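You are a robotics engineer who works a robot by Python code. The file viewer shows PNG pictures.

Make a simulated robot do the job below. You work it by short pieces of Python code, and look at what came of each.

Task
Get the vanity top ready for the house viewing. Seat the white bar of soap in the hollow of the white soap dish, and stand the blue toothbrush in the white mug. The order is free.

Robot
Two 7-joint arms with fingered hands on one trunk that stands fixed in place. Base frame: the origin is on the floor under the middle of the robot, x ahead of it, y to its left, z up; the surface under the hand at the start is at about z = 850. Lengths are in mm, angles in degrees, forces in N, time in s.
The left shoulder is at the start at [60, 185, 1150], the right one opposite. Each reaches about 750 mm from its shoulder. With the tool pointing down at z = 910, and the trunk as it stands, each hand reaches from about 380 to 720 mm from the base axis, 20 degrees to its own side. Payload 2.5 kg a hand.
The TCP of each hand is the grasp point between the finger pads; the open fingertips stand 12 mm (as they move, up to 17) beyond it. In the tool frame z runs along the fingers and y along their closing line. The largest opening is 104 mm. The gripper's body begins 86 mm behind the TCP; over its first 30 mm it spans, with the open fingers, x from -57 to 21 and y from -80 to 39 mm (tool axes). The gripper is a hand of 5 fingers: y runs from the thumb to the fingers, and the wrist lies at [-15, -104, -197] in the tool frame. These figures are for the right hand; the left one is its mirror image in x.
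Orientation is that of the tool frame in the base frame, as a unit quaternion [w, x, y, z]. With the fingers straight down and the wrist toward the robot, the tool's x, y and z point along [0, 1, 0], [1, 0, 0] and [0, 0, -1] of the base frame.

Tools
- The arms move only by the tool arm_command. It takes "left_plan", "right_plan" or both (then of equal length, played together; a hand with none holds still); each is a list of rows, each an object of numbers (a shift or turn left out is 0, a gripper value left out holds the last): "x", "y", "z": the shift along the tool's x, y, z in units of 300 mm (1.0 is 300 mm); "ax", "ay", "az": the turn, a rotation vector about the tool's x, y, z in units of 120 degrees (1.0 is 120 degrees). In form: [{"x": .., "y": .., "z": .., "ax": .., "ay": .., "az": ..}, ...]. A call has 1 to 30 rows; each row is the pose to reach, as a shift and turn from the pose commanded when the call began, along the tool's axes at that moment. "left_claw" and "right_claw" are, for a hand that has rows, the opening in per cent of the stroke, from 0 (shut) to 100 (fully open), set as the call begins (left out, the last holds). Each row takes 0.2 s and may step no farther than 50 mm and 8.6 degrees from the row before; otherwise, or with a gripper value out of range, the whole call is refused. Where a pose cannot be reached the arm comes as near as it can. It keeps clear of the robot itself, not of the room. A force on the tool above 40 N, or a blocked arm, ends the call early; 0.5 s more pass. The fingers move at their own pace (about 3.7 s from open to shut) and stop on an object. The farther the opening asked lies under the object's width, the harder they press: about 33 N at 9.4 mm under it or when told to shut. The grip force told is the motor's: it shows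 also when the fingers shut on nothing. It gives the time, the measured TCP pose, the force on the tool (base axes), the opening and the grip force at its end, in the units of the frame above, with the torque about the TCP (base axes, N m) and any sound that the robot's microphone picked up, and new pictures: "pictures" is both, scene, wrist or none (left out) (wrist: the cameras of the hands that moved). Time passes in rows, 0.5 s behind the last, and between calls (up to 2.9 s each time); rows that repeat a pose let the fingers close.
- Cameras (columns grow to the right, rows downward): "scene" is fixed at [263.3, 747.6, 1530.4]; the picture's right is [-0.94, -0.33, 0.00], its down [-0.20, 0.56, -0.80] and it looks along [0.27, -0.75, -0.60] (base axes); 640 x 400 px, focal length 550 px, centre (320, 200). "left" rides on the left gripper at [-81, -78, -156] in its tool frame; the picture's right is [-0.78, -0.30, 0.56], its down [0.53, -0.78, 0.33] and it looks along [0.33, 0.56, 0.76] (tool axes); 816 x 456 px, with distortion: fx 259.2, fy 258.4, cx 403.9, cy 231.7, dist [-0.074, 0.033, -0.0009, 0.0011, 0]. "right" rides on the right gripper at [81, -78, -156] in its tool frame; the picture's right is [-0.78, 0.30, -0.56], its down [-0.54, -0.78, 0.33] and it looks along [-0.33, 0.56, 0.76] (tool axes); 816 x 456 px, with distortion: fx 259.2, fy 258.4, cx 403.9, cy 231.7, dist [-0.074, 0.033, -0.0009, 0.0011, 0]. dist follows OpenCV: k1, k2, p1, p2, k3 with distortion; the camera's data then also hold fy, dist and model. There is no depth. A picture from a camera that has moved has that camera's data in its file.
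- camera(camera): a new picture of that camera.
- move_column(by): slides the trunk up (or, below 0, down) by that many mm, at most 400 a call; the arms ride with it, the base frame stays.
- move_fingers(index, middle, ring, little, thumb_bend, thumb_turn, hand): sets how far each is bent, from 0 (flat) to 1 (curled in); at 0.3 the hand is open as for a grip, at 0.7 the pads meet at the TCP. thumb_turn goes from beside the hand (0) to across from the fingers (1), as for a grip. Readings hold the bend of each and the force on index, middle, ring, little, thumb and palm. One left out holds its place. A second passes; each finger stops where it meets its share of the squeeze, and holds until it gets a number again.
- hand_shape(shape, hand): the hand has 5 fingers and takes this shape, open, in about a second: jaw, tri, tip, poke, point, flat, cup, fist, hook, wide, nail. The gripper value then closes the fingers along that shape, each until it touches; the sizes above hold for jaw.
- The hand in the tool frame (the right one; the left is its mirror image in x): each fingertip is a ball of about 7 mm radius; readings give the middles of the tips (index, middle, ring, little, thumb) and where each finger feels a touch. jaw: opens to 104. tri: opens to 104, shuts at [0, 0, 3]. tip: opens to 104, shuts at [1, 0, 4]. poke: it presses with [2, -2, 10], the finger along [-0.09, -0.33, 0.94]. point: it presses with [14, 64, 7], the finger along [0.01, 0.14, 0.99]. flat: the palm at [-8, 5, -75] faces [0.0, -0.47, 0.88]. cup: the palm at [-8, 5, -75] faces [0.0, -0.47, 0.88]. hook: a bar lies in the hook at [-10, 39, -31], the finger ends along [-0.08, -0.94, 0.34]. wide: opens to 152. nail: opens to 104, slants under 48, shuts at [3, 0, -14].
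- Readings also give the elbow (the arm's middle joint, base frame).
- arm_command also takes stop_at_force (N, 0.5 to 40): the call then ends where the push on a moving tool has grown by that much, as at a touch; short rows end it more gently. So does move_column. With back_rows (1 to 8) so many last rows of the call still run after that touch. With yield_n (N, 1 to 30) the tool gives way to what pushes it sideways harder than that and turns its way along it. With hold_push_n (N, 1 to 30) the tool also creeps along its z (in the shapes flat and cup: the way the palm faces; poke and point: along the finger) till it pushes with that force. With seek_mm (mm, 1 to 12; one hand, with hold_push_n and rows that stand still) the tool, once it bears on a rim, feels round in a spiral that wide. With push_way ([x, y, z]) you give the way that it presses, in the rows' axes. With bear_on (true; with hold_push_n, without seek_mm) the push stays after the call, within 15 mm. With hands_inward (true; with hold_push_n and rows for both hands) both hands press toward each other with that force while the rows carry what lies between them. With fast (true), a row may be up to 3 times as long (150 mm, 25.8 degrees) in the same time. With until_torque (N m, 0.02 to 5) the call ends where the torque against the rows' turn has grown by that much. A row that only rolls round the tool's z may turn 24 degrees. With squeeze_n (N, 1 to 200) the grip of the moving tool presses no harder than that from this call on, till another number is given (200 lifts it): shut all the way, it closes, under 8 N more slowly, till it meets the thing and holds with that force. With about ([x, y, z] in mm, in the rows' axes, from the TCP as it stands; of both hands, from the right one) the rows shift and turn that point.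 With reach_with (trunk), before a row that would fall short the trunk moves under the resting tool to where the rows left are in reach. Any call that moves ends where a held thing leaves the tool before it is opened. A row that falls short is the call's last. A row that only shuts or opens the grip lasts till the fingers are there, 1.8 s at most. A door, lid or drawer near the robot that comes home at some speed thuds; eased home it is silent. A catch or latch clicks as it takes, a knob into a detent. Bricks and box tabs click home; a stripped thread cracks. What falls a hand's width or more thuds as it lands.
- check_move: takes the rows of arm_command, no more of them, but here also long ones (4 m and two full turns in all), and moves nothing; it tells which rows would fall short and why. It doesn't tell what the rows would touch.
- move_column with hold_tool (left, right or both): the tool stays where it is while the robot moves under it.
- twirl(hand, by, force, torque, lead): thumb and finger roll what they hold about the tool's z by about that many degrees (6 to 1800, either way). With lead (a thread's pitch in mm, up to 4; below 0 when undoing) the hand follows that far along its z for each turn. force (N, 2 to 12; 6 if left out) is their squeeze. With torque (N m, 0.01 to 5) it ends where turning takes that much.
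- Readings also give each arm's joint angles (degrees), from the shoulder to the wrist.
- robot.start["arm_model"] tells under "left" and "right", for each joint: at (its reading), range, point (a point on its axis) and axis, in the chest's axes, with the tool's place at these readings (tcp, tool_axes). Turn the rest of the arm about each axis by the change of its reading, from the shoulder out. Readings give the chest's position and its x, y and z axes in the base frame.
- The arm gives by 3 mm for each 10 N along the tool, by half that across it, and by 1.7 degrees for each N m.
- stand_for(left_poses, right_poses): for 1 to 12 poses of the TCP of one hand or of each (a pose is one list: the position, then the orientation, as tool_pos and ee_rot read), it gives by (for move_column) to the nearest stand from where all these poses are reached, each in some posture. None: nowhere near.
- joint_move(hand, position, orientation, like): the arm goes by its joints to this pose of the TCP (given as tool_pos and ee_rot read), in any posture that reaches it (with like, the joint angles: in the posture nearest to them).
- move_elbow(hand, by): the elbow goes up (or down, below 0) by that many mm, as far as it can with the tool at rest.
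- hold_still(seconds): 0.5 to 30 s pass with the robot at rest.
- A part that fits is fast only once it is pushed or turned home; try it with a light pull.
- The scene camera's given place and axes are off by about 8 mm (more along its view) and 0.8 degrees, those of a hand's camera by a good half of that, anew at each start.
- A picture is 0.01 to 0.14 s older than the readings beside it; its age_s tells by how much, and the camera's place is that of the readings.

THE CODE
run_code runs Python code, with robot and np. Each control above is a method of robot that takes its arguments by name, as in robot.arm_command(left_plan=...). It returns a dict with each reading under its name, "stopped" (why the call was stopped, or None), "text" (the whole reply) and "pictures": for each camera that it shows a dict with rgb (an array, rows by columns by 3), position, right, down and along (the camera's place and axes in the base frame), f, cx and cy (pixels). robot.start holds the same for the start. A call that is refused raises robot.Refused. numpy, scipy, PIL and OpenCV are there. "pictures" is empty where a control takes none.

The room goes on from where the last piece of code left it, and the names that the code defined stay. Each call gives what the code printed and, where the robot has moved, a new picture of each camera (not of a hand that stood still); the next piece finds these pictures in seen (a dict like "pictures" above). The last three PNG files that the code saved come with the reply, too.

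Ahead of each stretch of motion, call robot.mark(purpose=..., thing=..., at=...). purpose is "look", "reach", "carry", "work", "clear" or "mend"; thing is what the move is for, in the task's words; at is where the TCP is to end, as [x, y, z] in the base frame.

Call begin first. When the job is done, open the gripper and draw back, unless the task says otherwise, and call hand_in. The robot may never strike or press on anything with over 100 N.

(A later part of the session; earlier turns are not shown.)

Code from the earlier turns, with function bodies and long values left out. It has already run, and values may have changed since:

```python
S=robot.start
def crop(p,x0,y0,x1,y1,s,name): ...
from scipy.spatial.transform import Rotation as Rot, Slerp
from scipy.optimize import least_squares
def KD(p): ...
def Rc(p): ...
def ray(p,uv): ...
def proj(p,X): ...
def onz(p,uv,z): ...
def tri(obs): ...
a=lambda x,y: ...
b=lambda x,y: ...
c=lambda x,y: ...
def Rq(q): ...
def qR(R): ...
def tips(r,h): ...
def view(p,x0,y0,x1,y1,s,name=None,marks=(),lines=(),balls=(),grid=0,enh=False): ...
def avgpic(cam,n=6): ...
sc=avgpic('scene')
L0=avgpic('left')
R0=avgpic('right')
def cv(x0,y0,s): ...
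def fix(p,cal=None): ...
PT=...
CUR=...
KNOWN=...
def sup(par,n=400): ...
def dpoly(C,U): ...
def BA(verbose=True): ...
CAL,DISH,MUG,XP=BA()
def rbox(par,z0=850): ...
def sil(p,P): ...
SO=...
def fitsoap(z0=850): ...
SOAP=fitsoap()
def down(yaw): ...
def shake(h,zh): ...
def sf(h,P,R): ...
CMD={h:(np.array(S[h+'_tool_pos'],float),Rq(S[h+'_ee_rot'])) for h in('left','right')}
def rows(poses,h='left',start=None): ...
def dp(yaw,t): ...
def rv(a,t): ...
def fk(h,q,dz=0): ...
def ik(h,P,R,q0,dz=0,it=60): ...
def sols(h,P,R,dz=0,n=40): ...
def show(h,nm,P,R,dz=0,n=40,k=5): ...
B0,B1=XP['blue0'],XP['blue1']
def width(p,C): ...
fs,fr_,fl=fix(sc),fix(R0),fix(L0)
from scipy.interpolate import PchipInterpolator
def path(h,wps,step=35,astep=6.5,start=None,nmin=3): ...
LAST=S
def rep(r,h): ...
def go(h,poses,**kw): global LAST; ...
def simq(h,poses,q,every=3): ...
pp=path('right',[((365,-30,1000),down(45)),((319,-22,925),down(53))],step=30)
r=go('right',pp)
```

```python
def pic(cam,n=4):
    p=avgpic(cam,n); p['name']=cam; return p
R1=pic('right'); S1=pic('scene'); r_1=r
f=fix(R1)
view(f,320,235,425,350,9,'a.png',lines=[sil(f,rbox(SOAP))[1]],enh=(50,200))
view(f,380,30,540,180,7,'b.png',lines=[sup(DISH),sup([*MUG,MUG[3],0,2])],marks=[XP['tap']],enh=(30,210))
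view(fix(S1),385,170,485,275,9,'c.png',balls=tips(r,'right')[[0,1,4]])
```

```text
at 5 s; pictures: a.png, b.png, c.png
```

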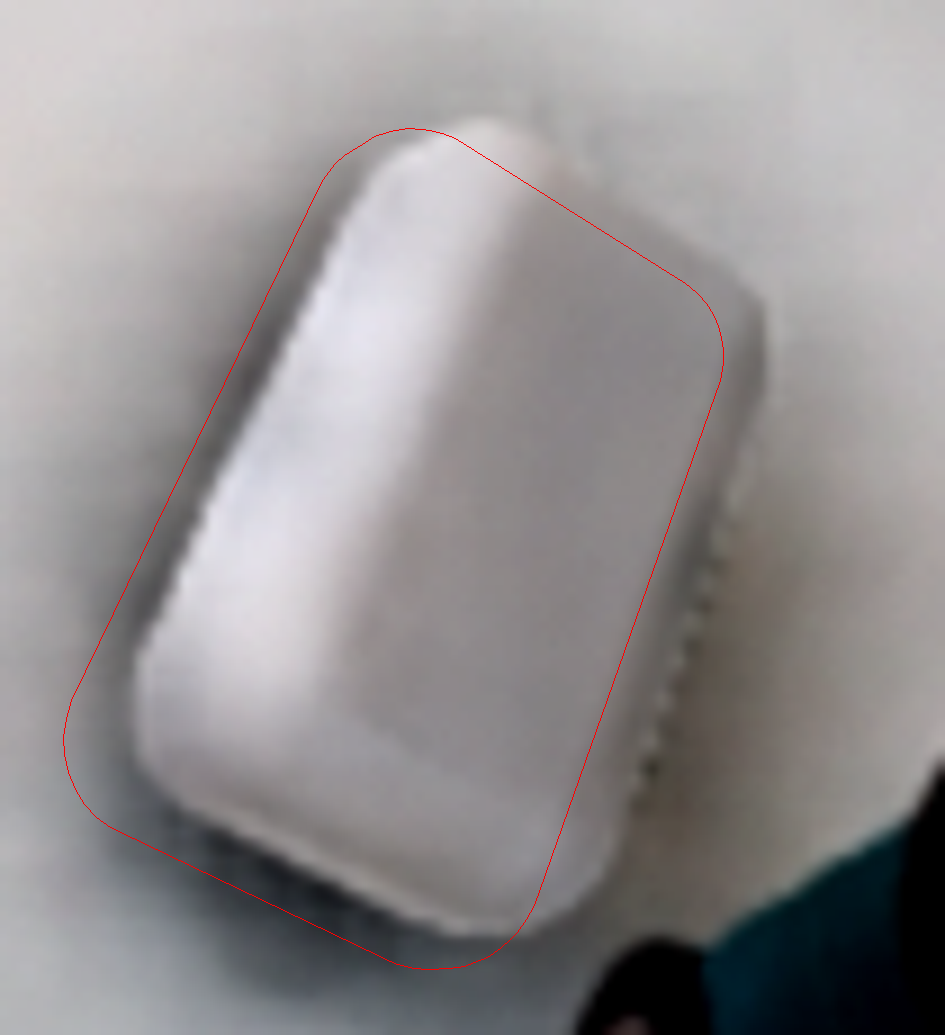

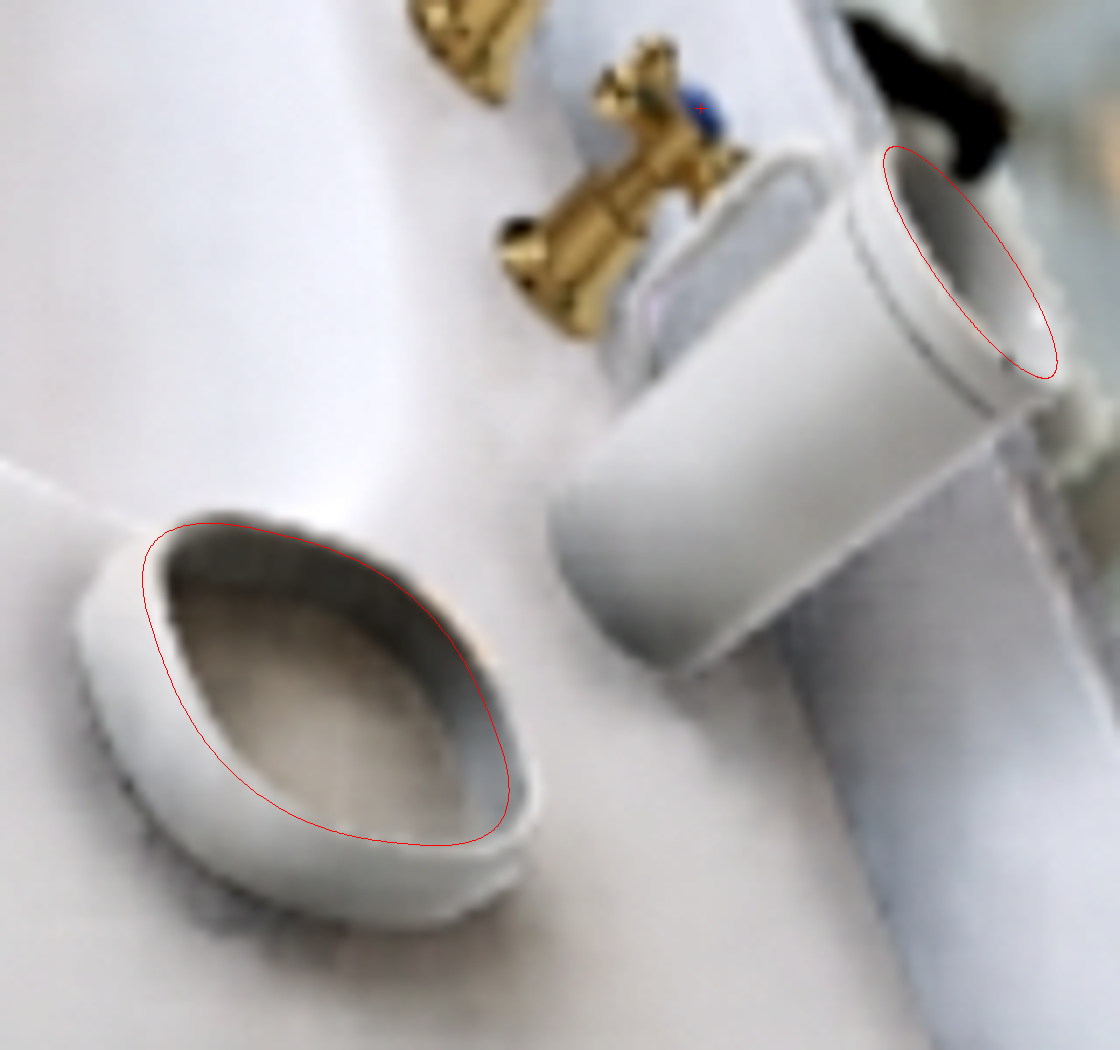

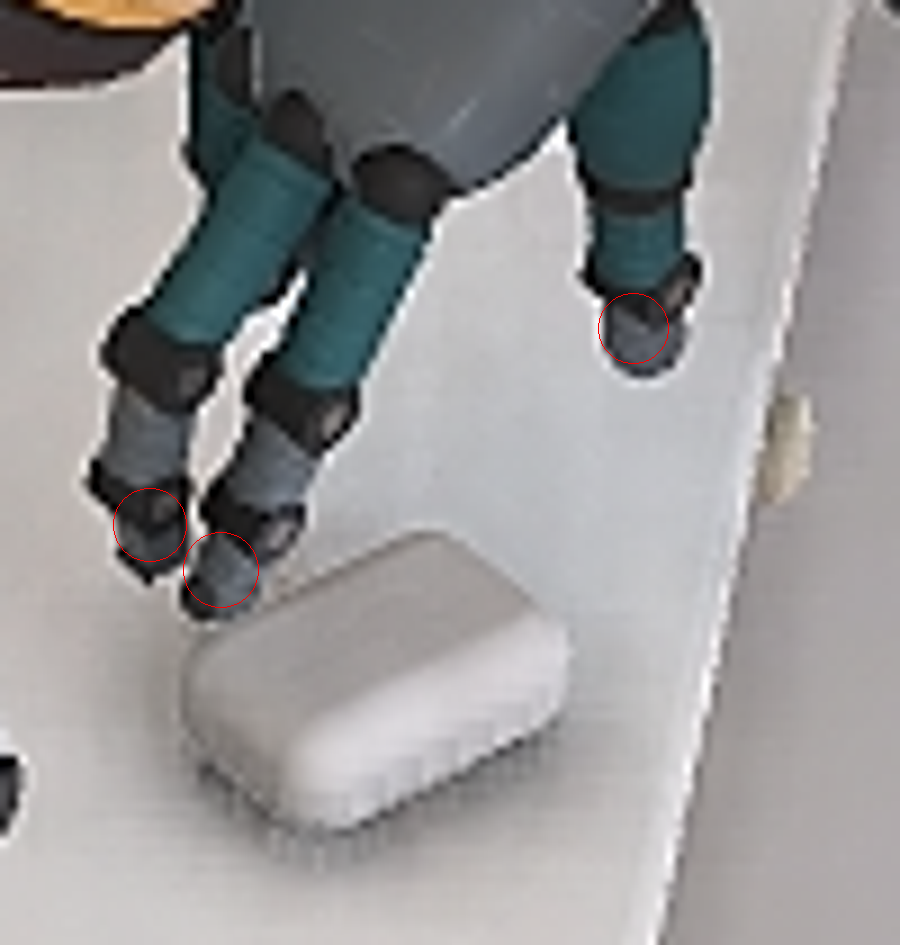

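```python
a1,b1,c1=cv(320,235,9),cv(380,30,7),cv(385,170,9)
SO.append((R1,[a1(*u) for u in [(480,116),(420,142),(370,185),(290,345),(205,515),(140,665),(137,740),(180,803),(300,865),(430,925),(510,937),(590,895),(648,765),(712,565),(765,380),(757,298),(690,240),(540,140)]]))
CUR['dish'].append((R1,[b1(*u) for u in [(163,570),(178,660),(225,755),(300,818),(400,842),(480,842),(520,800),(505,715),(455,622),(380,565),(290,530),(210,518)]]))
CUR['mug'].append((R1,[b1(*u) for u in [(893,165),(912,225),(955,295),(1005,355),(1045,378),(1055,335),(1010,250),(950,180)]]))
PT['tap'].append((R1,b1(701,111)))
T=tips(r_1,'right'); KNOWN+=[(S1,c1(643,336),T[4],1.),(S1,c1(220,578),T[0],1.),(S1,c1(148,535),T[1],1.)]
ZT=(850,3.)
def BA(verbose=True):
    global CAL,DISH,MUG,XP,SOAP,Z0
    names=list(PT)
    x0=np.r_[CAL['scene'],CAL['left'],CAL['right'],DISH,MUG,SOAP,850,np.concatenate([tri([(fix(p),uv) for p,uv in PT[k]])[0] for k in names])]
    def unp(x): return {'scene':x[:6],'left':x[6:12],'right':x[12:18]},x[18:25],x[25:29],x[29:36],x[36],dict(zip(names,x[37:].reshape(-1,3)))
    def res(x):
        cal,dish,mug,soap,z0,X=unp(x); r=[cal['scene']/[5,5,8,.5,.5,.5],cal['left']/[2.7,2.7,4,.3,.3,.3],cal['right']/[2.7,2.7,4,.3,.3,.3],[(z0-ZT[0])/ZT[1],(soap[6]-9)/3]]
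        F={}
        def fx(p):
            if id(p) not in F: F[id(p)]=fix(p,cal)
            return F[id(p)]
        for k in names:
            for p,uv in PT[k]: r.append((proj(fx(p),X[k])[0]-uv)/.7)
        for p,uv,Xk,s in KNOWN: r.append((proj(fx(p),Xk)[0]-uv)/s)
        for k,C in (('dish',sup(dish,120)),('mug',sup([*mug,mug[3],0,2],120))):
            for p,U in CUR[k]: r.append(dpoly(proj(fx(p),C),U)/1.)
        Pb=rbox(soap,z0)
        for p,U in SO: r.append(dpoly(sil(fx(p),Pb)[0],U)/1.)
        return np.concatenate(r)
    o=least_squares(res,x0,loss='soft_l1',max_nfev=40); sd=np.sqrt(np.diag(np.linalg.inv(o.jac.T@o.jac)))
    out=unp(o.x); CAL,DISH,MUG,SOAP,Z0,XP=out
    print('cost',o.cost,len(o.fun),'max',np.abs(o.fun).max())
    with np.printoptions(precision=2):
        for u,v in zip(out,unp(sd)): print(u,'\n   sd',v)
BA()
f=fix(R1)
view(f,320,235,425,350,9,'a.png',lines=[sil(f,rbox(SOAP,Z0))[1]],enh=(50,200))
view(f,350,170,510,400,5,'b.png',balls=T[[0,1,4]],marks=[XP['blue1'],XP['blue0']],enh=(20,200))
```

```text
cost 18.461360995772644 184 max 1.5272724258806714
{'scene': array([ 4.82, -1.52,  8.8 , -0.5 ,  0.48,  0.02]), 'left': array([ 2.23,  0.07, -1.27, -0.01,  0.42, -0.15]), 'right': array([-4.12, -1.26,  1.39,  0.27,  0.26, -0.2 ])} 
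   sd {'scene': array([2.83, 2.96, 3.53, 0.19, 0.18, 0.21]), 'left': array([2.81, 1.97, 2.38, 0.24, 0.34, 0.2 ]), 'right': array([1.25, 1.74, 1.56, 0.27, 0.16, 0.15])}
[455.8  186.27 873.04  45.99  37.07   5.79   2.61] 
   sd [1.21 1.65 1.36 0.52 0.51 1.64 0.14]
[611.81 279.55 961.93  32.05] 
   sd [1.53 1.96 1.75 0.35]
[320.15 -20.66  53.44  73.83  47.32  27.96  10.57] 
   sd [0.96 1.04 0.79 1.3  1.05 2.2  1.55]
851.1568201596922 
   sd 1.5887857393386204
{'blue0': array([526.84,   6.72, 858.14]), 'blue1': array([467.73,  43.24, 857.89]), 'tap': array([632.38, 400.18, 910.9 ]), 'eye': array([ 566.67, -204.2 ,  993.36]), 'frameUL': array([ 682.21, -107.5 , 1110.07])} 
   sd {'blue0': array([1.4 , 1.68, 2.26]), 'blue1': array([1.23, 1.58, 1.92]), 'tap': array([2.07, 2.36, 2.33]), 'eye': array([1.8 , 2.83, 3.27]), 'frameUL': array([2.37, 2.03, 2.4 ])}
at 5 s; pictures: a.png, b.png
```

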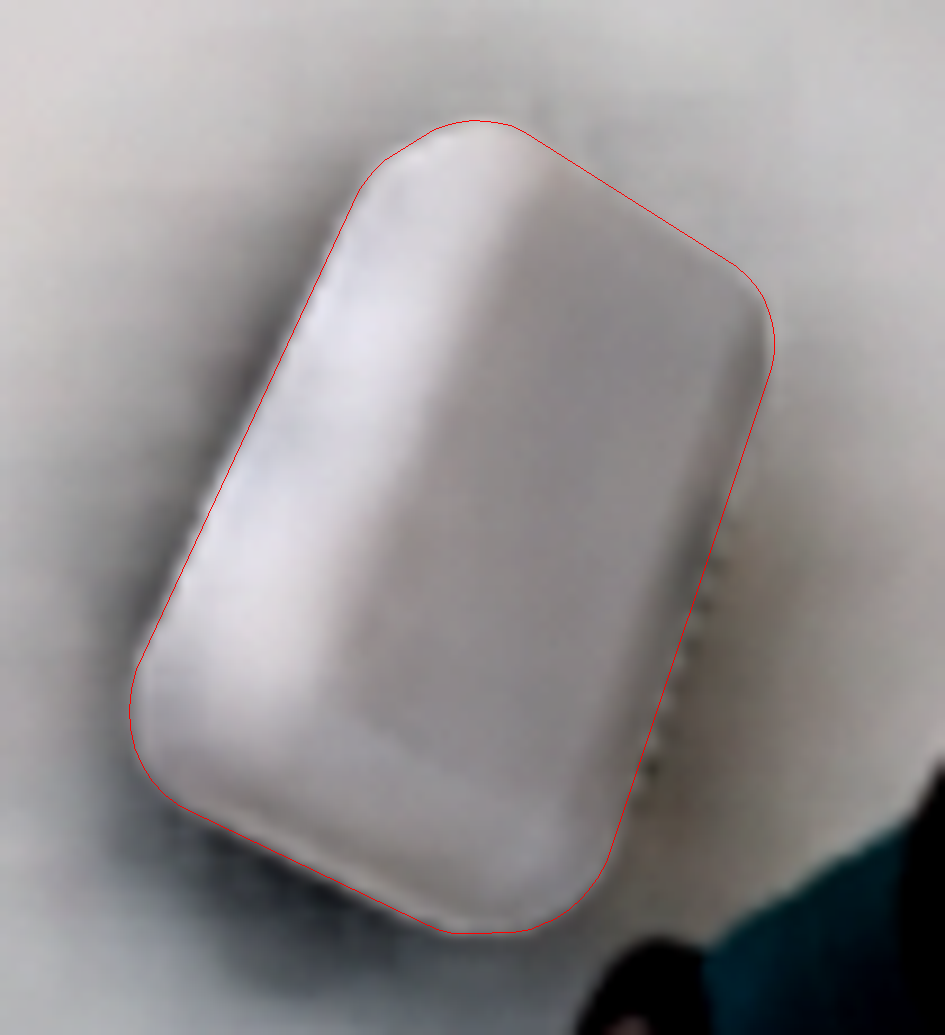

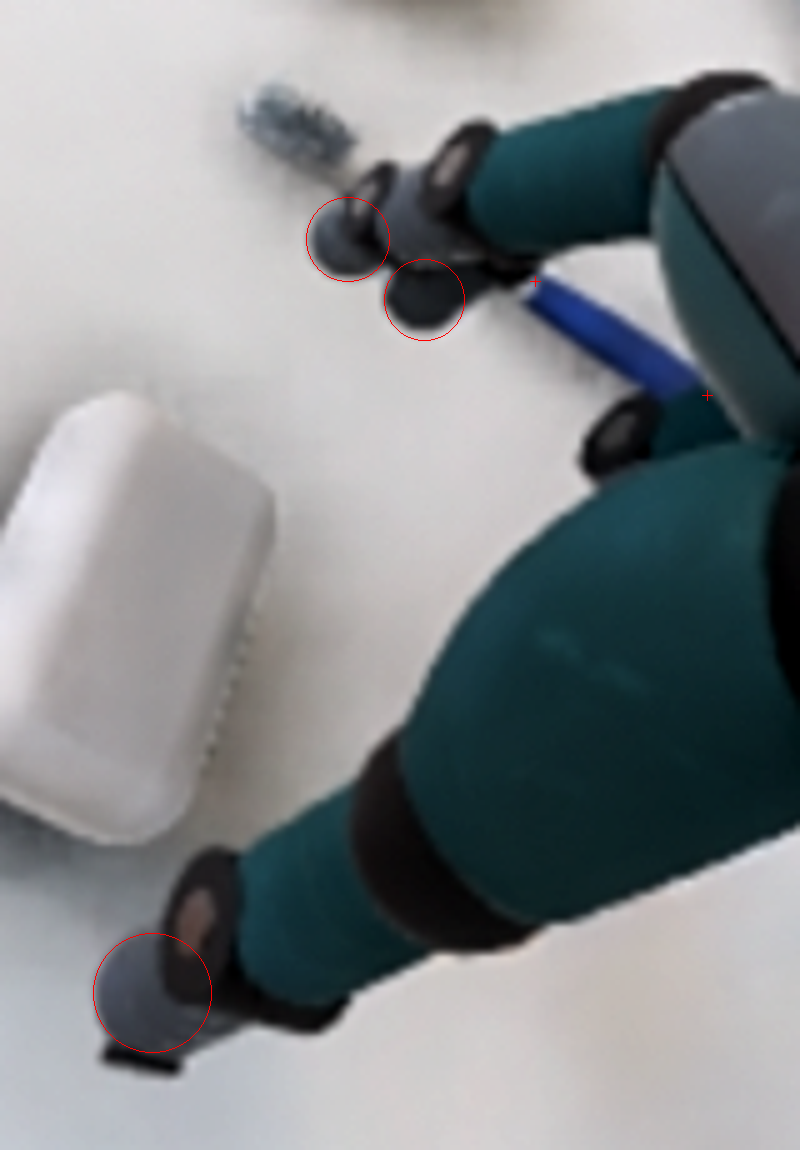

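```python
robot.mark(purpose='reach',thing='white bar of soap',at=[321,-20,873])
G=(np.array([321.,-20.,873.]),down(53.4))
r=go('right',path('right',[G],step=14),right_claw=92)
print(tips(r,'right'))
```

```text
tool_pos [319.8, -20.8, 872.7]
  ee_rot [0.0, 0.311, 0.95, 0.002]
  force [0.8, -0.5, 0.7]
  moment [0.01, -0.01, 0.0]
  finger_gap 95.5
  finger_force 0.1
  finger forces [0.0, 0.1, 0.0, 0.1, 0.1, 0.1]
  fingertips [[8.9, 53.0, 5.0], [-8.9, 54.7, 4.1], [-25.2, -7.1, -54.6], [-35.8, -8.0, -62.2], [0.6, -56.3, 3.7]]
  joint angles [81.5, 46.3, -103.2, 136.3, -135.9, 53.8, -130.5]
  elbow [258.5, -366.4, 1118.4]
  stopped None t 6.0 chest [3.5, 1.6, 1149.6] {"right joints allow a turn about the tool's z of": [330.0, -20.0]}
[[344.   27.2 867.9]
 [359.3  18.1 868.8]
 [335.9 -41.6 927.2]
 [343.9 -48.7 934.8]
 [286.  -65.8 868.8]]
at 6 s; pictures: scene, right
```

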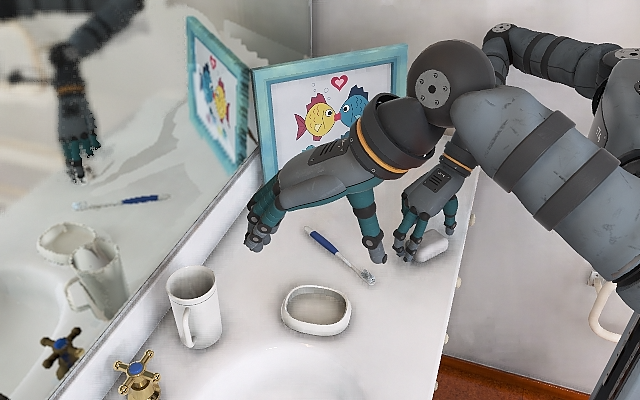

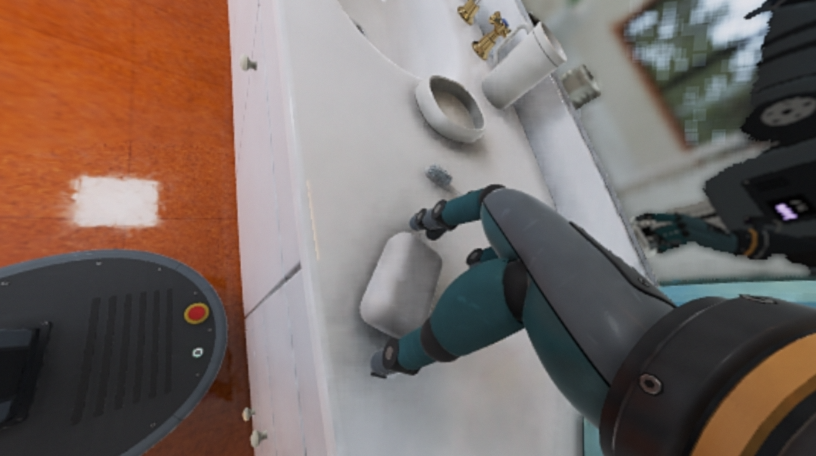

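```python
R2=pic('right'); r_2=r
r=go('right',[G]*3,right_claw=0,squeeze_n=10)
print(tips(r,'right'))
R3=pic('right'); r_3=r
f=fix(R2); view(f,345,190,475,390,5,'a.png',lines=[sil(f,rbox(SOAP,Z0))[1]],enh=(20,200))
f=fix(R3); view(f,345,190,475,390,5,'b.png',lines=[sil(f,rbox(SOAP,Z0))[1]],enh=(20,200))
view(fix(R2),400,0,580,200,6,'c.png',lines=[sup(DISH),sup([*MUG,MUG[3],0,2])],marks=[XP['tap']],enh=(30,210))
```

```text
tool_pos [319.8, -20.9, 872.6]
  ee_rot [0.0, 0.311, 0.95, 0.002]
  force [1.2, -0.4, 0.5]
  moment [0.01, -0.01, 0.0]
  finger_gap 78.0
  finger_force 9.2
  finger forces [0.4, 6.5, 0.0, 0.0, 7.0, 0.0]
  fingertips [[8.0, 46.6, 5.3], [-8.3, 41.9, 3.8], [-25.5, -6.9, -61.6], [-35.6, -8.1, -68.1], [0.9, -41.7, 2.9]]
  joint angles [81.5, 46.3, -103.2, 136.4, -136.0, 53.9, -130.4]
  elbow [256.6, -367.4, 1113.1]
  stopped None t 8.3 chest [3.6, 1.6, 1149.6] {'left_mean force': [-0.01, 0.07, -0.05], 'right_mean force': [0.02, -0.13, -0.04], 'right_touch': [[8.4, 37.5, -6.8], [-9.0, 36.9, 3.9], None, None, [1.1, -35.5, 3.1]], "right joints allow a turn about the tool's z of": [330.0, -20.0]}
[[340.9  21.4 867.5]
 [351.3   8.  868.9]
 [336.2 -41.8 934.1]
 [343.6 -48.7 940.6]
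 [294.4 -54.  869.5]]
at 8 s; pictures: scene, right, a.png, b.png, c.png
```

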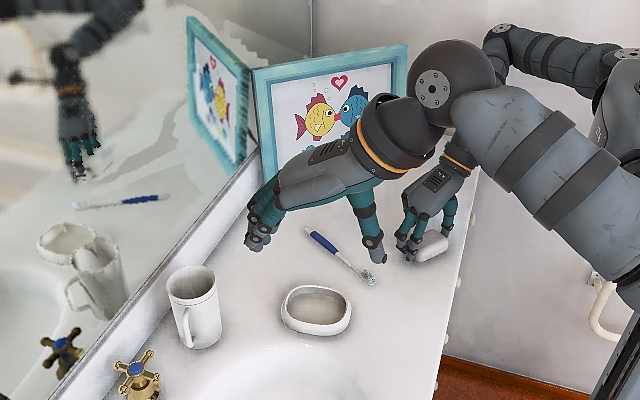

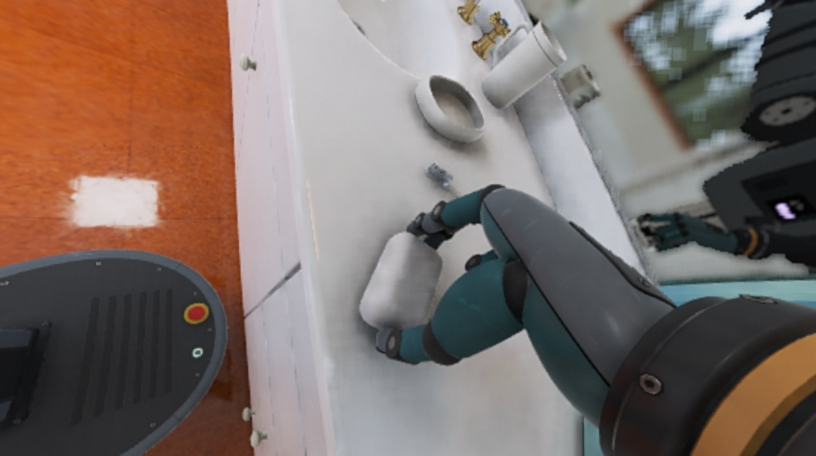

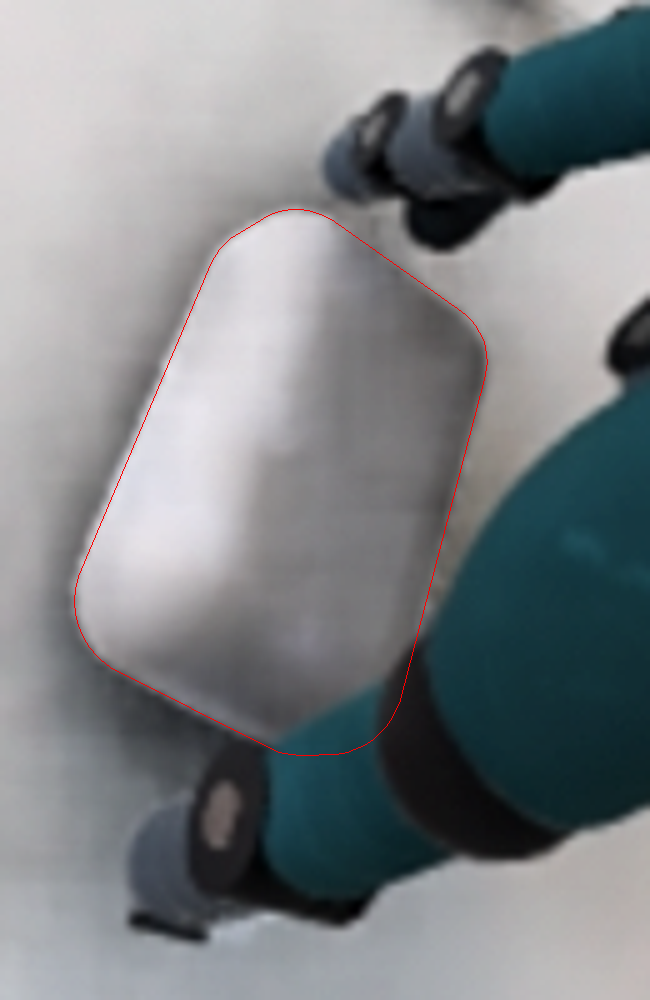

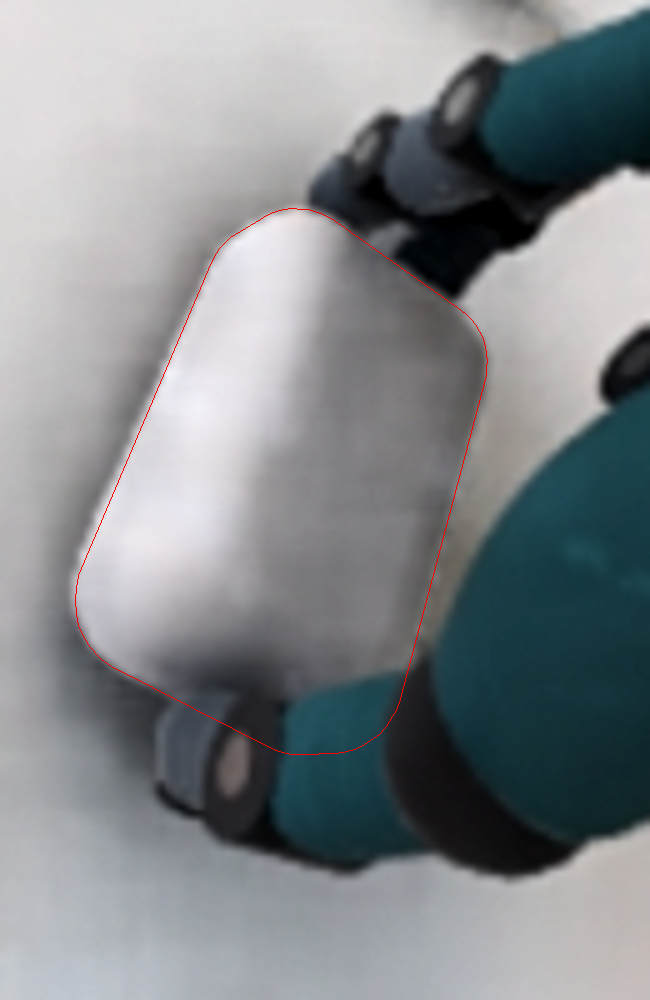

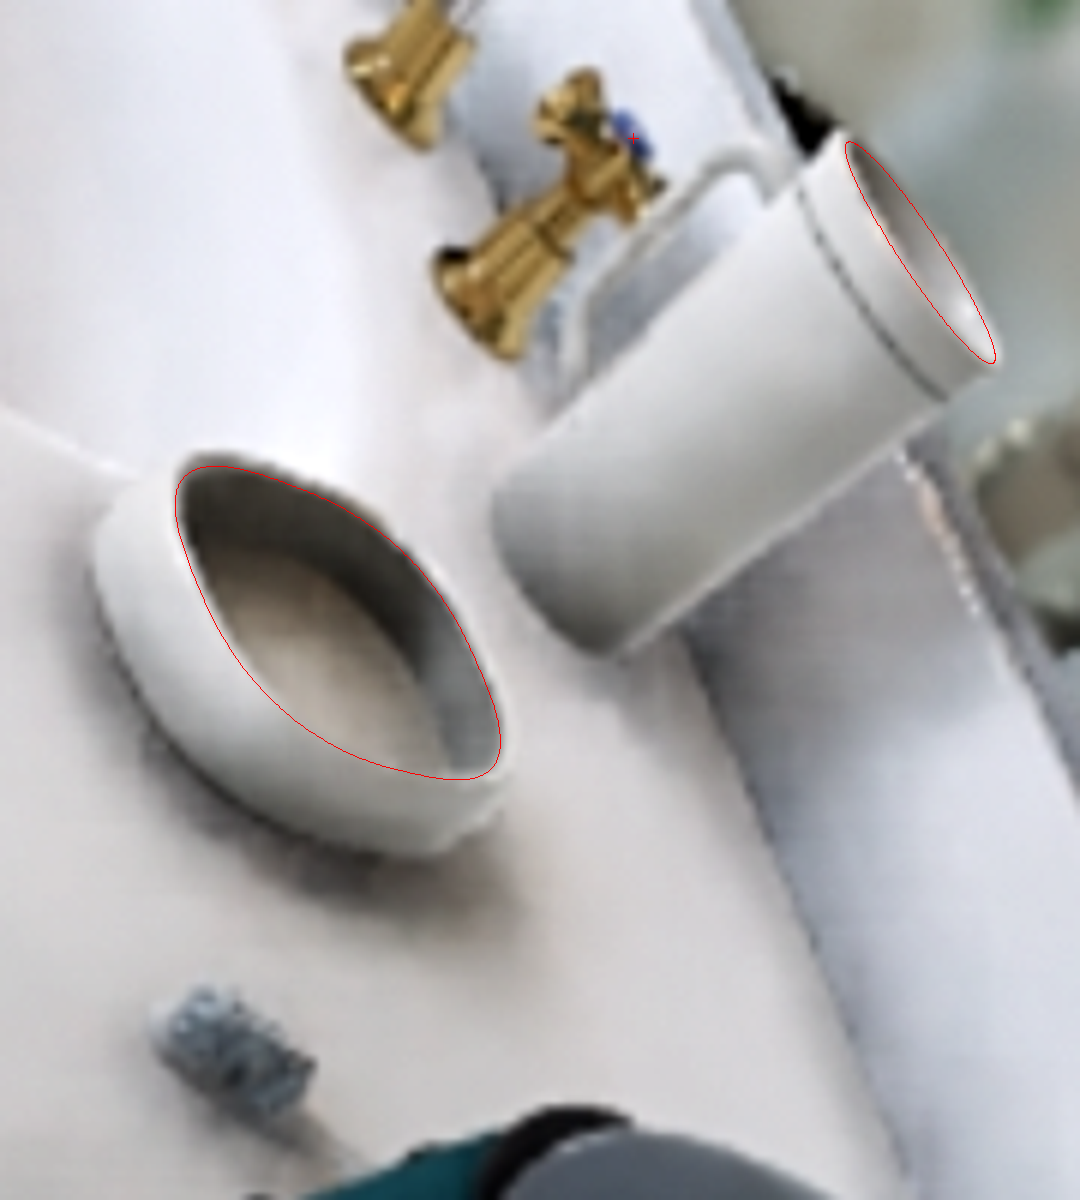

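```python
Pg,Rg=np.array(r['right_tool_pos']),Rq(r['right_ee_rot'])
SOAP_T=(rbox(SOAP,Z0)-Pg)@Rg; print(SOAP_T.mean(0))
pp=path('right',[((322,-18,897),down(53)),((350,25,922),down(44)),((440,162,922),down(11)),((456.5,186,905),down(5.8))],step=20,astep=5)
print(len(pp),robot.check_move(right_plan=rows(pp,'right'))['text'])
if 'every row' in robot.check_move(right_plan=rows(pp,'right'))['text']:
    robot.mark(purpose='carry',thing='white bar of soap',at=[456,186,884])
    r=go('right',pp)
    R4=pic('right'); r_4=r; S4=pic('scene'); L4=pic('left')
    held=lambda r:SOAP_T@Rq(r['right_ee_rot']).T+r['right_tool_pos']
    f=fix(R4); view(f,310,190,480,390,6,'a.png',lines=[sil(f,held(r))[1],sup(DISH)],enh=(20,200))
    f=fix(S4); view(f,265,250,375,350,9,'b.png',lines=[sil(f,held(r))[1],sup(DISH)])
    f=fix(L4); view(f,520,170,650,285,8,'c.png',lines=[sil(f,held(r))[1],sup(DISH)])
```

```text
[-0.1  0.4  7.5]
17 every row is in reach
right fingertips at the last pose, as now bent (base frame): [[501.0, 199.0, 899.0], [498.0, 181.0, 901.0], [450.0, 160.0, 967.0], [450.0, 149.0, 973.0], [413.0, 182.0, 902.0]]
  tool_pos [454.1, 186.5, 905.2]
  ee_rot [0.001, 0.668, 0.744, 0.0]
  force [0.0, -1.0, -1.3]
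  moment [0.01, -0.01, 0.01]
  finger_gap 78.1
  finger_force 9.7
  finger forces [0.3, 6.6, 0.1, 0.0, 6.9, 0.0]
  fingertips [[8.0, 46.6, 5.3], [-8.3, 41.9, 3.8], [-24.3, -3.7, -66.1], [-36.8, -6.0, -70.8], [0.9, -41.7, 2.9]]
  joint angles [85.5, -15.1, -95.2, 71.3, -130.2, 80.1, -94.2]
  elbow [313.6, -96.1, 1127.6]
  stopped None t 12.1 chest [3.8, 2.8, 1150.4] {'right_touch': [None, [-9.2, 36.2, 4.3], None, None, [0.3, -35.6, 3.1]], "right joints allow a turn about the tool's z of": [10.0, -60.0]}
at 12 s; pictures: scene, right, a.png, b.png, c.png
```

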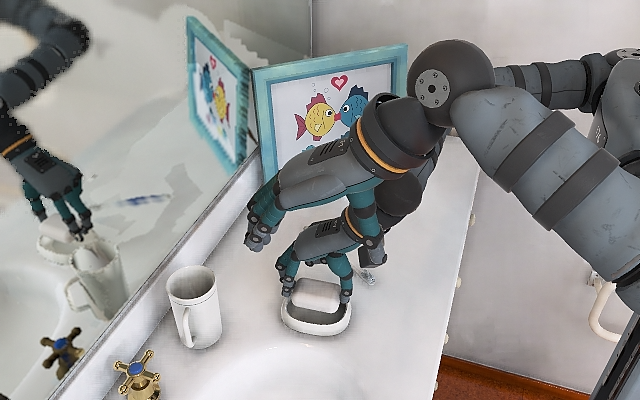

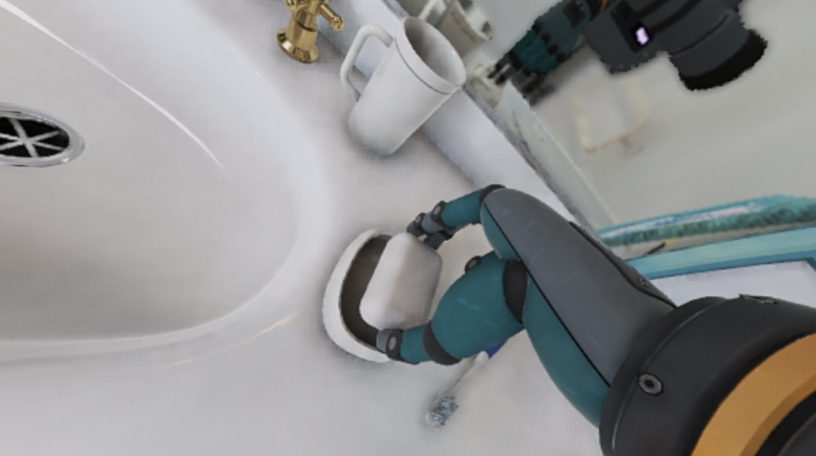

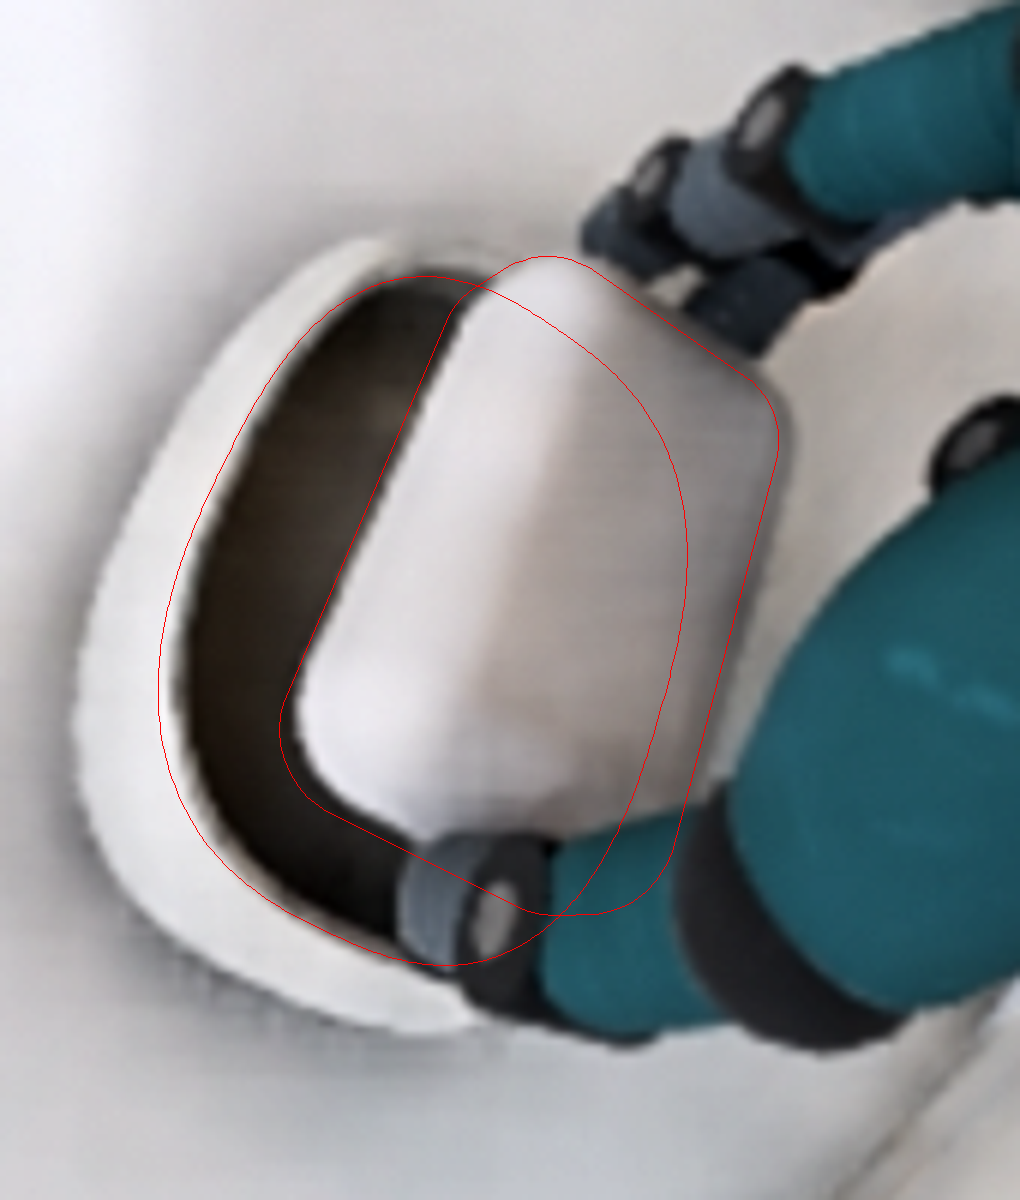

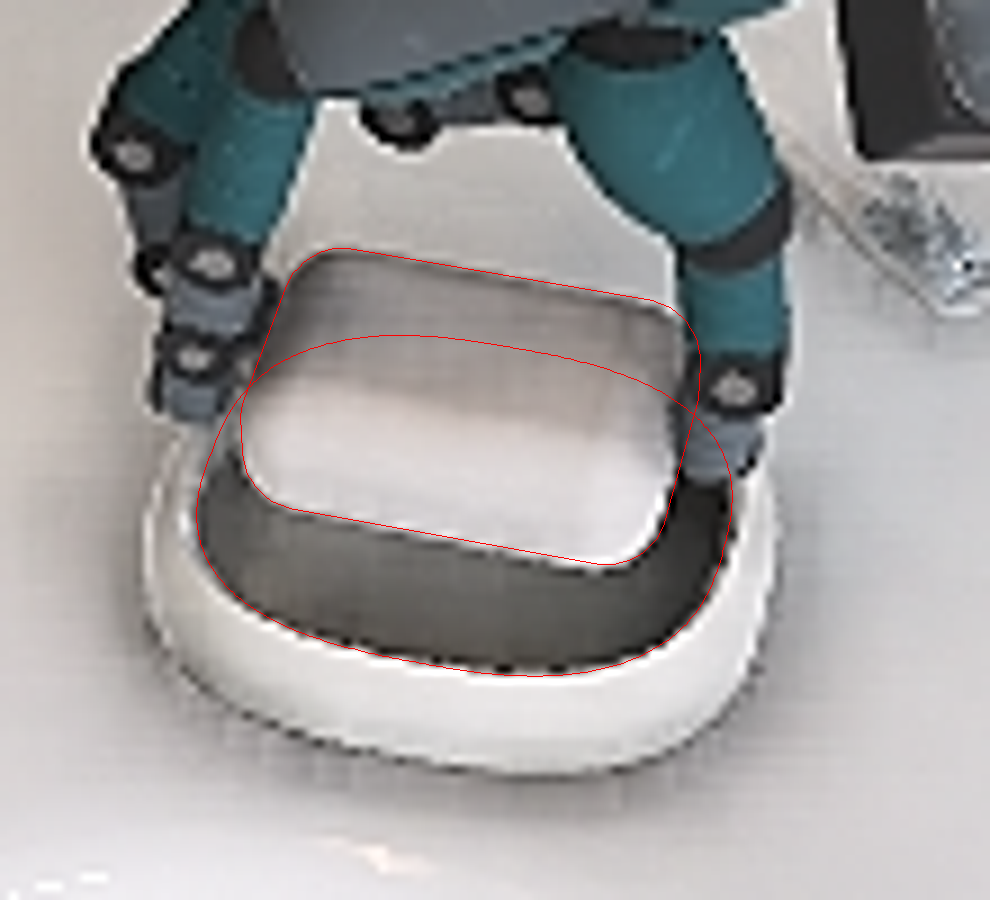

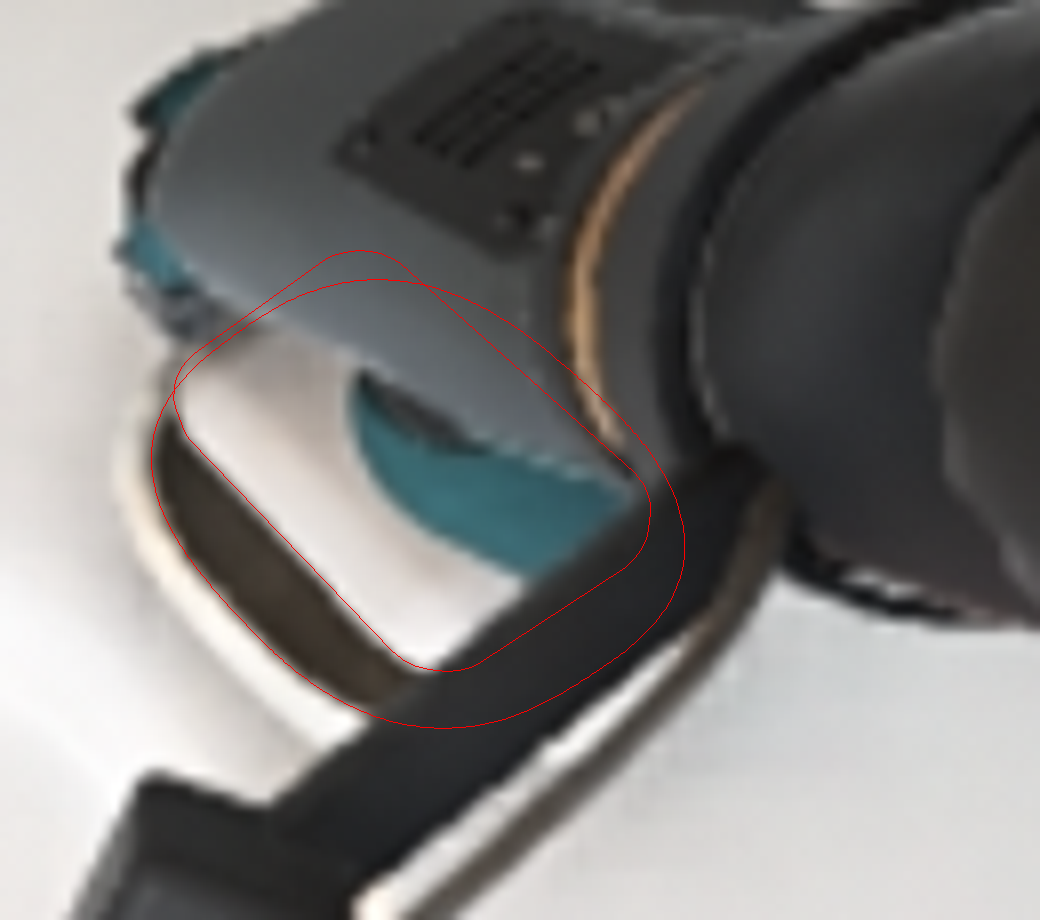

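```python
r=go('right',path('right',[((458,185.6,885.5),down(5.6))],step=5),stop_at_force=2.5)
print(r['text'][-300:]); print(tips(r,'right'))
R5=pic('right'); r_5=r; S5=pic('scene')
f=fix(R5); view(f,310,190,520,440,5,'a.png',enh=(20,200))
f=fix(S5); view(f,265,250,375,350,9,'b.png')
f=fix(R4); view(f,330,0,490,170,6,'c.png',lines=[sup([*MUG,MUG[3],0,2])])
```

```text
CMD taken from reading
  tool_pos [455.3, 186.8, 889.9]
  ee_rot [0.002, 0.671, 0.741, 0.002]
  force [0.3, 0.4, 0.9]
  moment [0.0, -0.05, 0.04]
  finger_gap 78.2
  finger_force 10.3
  finger forces [0.0, 7.0, 0.0, 0.0, 6.8, 0.0]
  fingertips [[7.8, 46.2, 5.9], [-8.3, 41.9, 3.8], [-24.3, -3.7, -66.1], [-36.8, -6.0, -70.8], [0.0, -42.0, 3.5]]
  joint angles [80.7, -15.4, -93.6, 70.0, -135.5, 80.8, -95.2]
  elbow [313.0, -95.8, 1106.2]
  stopped stopped in row 6 (right hand): the force on the tool changed by as much as was asked; the commanded pose now lies on the row's line, as far along as the tool got t 14.0 chest [4.5, 3.4, 1149.2] {'right_touch': [None, [-9.1, 37.2, 4.6], None, None, [-0.6, -37.3, 4.3]], "right joints allow a turn about the tool's z of": [10.0, -60.0], 'stopped in row 6 (right hand)': "the force on the tool changed by as much as was asked; the commanded pose now lies on the row's line, as far along as the tool got"}
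own, up): [-706.0, 144.0]
chest position: [4.5, 3.4, 1149.2]
chest axes: [[1.0, 0.0, -0.0032], [0.0, 1.0, -0.0028], [0.0032, 0.0028, 1.0]]
stopped in row 6 (right hand): the force on the tool changed by as much as was asked; the commanded pose now lies on the row's line, as far along as the tool got
[[500.5 199.1 884.3]
 [497.8 182.7 886.3]
 [453.6 162.2 956. ]
 [452.6 149.6 960.7]
 [413.5 182.6 886.2]]
at 14 s; pictures: scene, right, a.png, b.png, c.png
```

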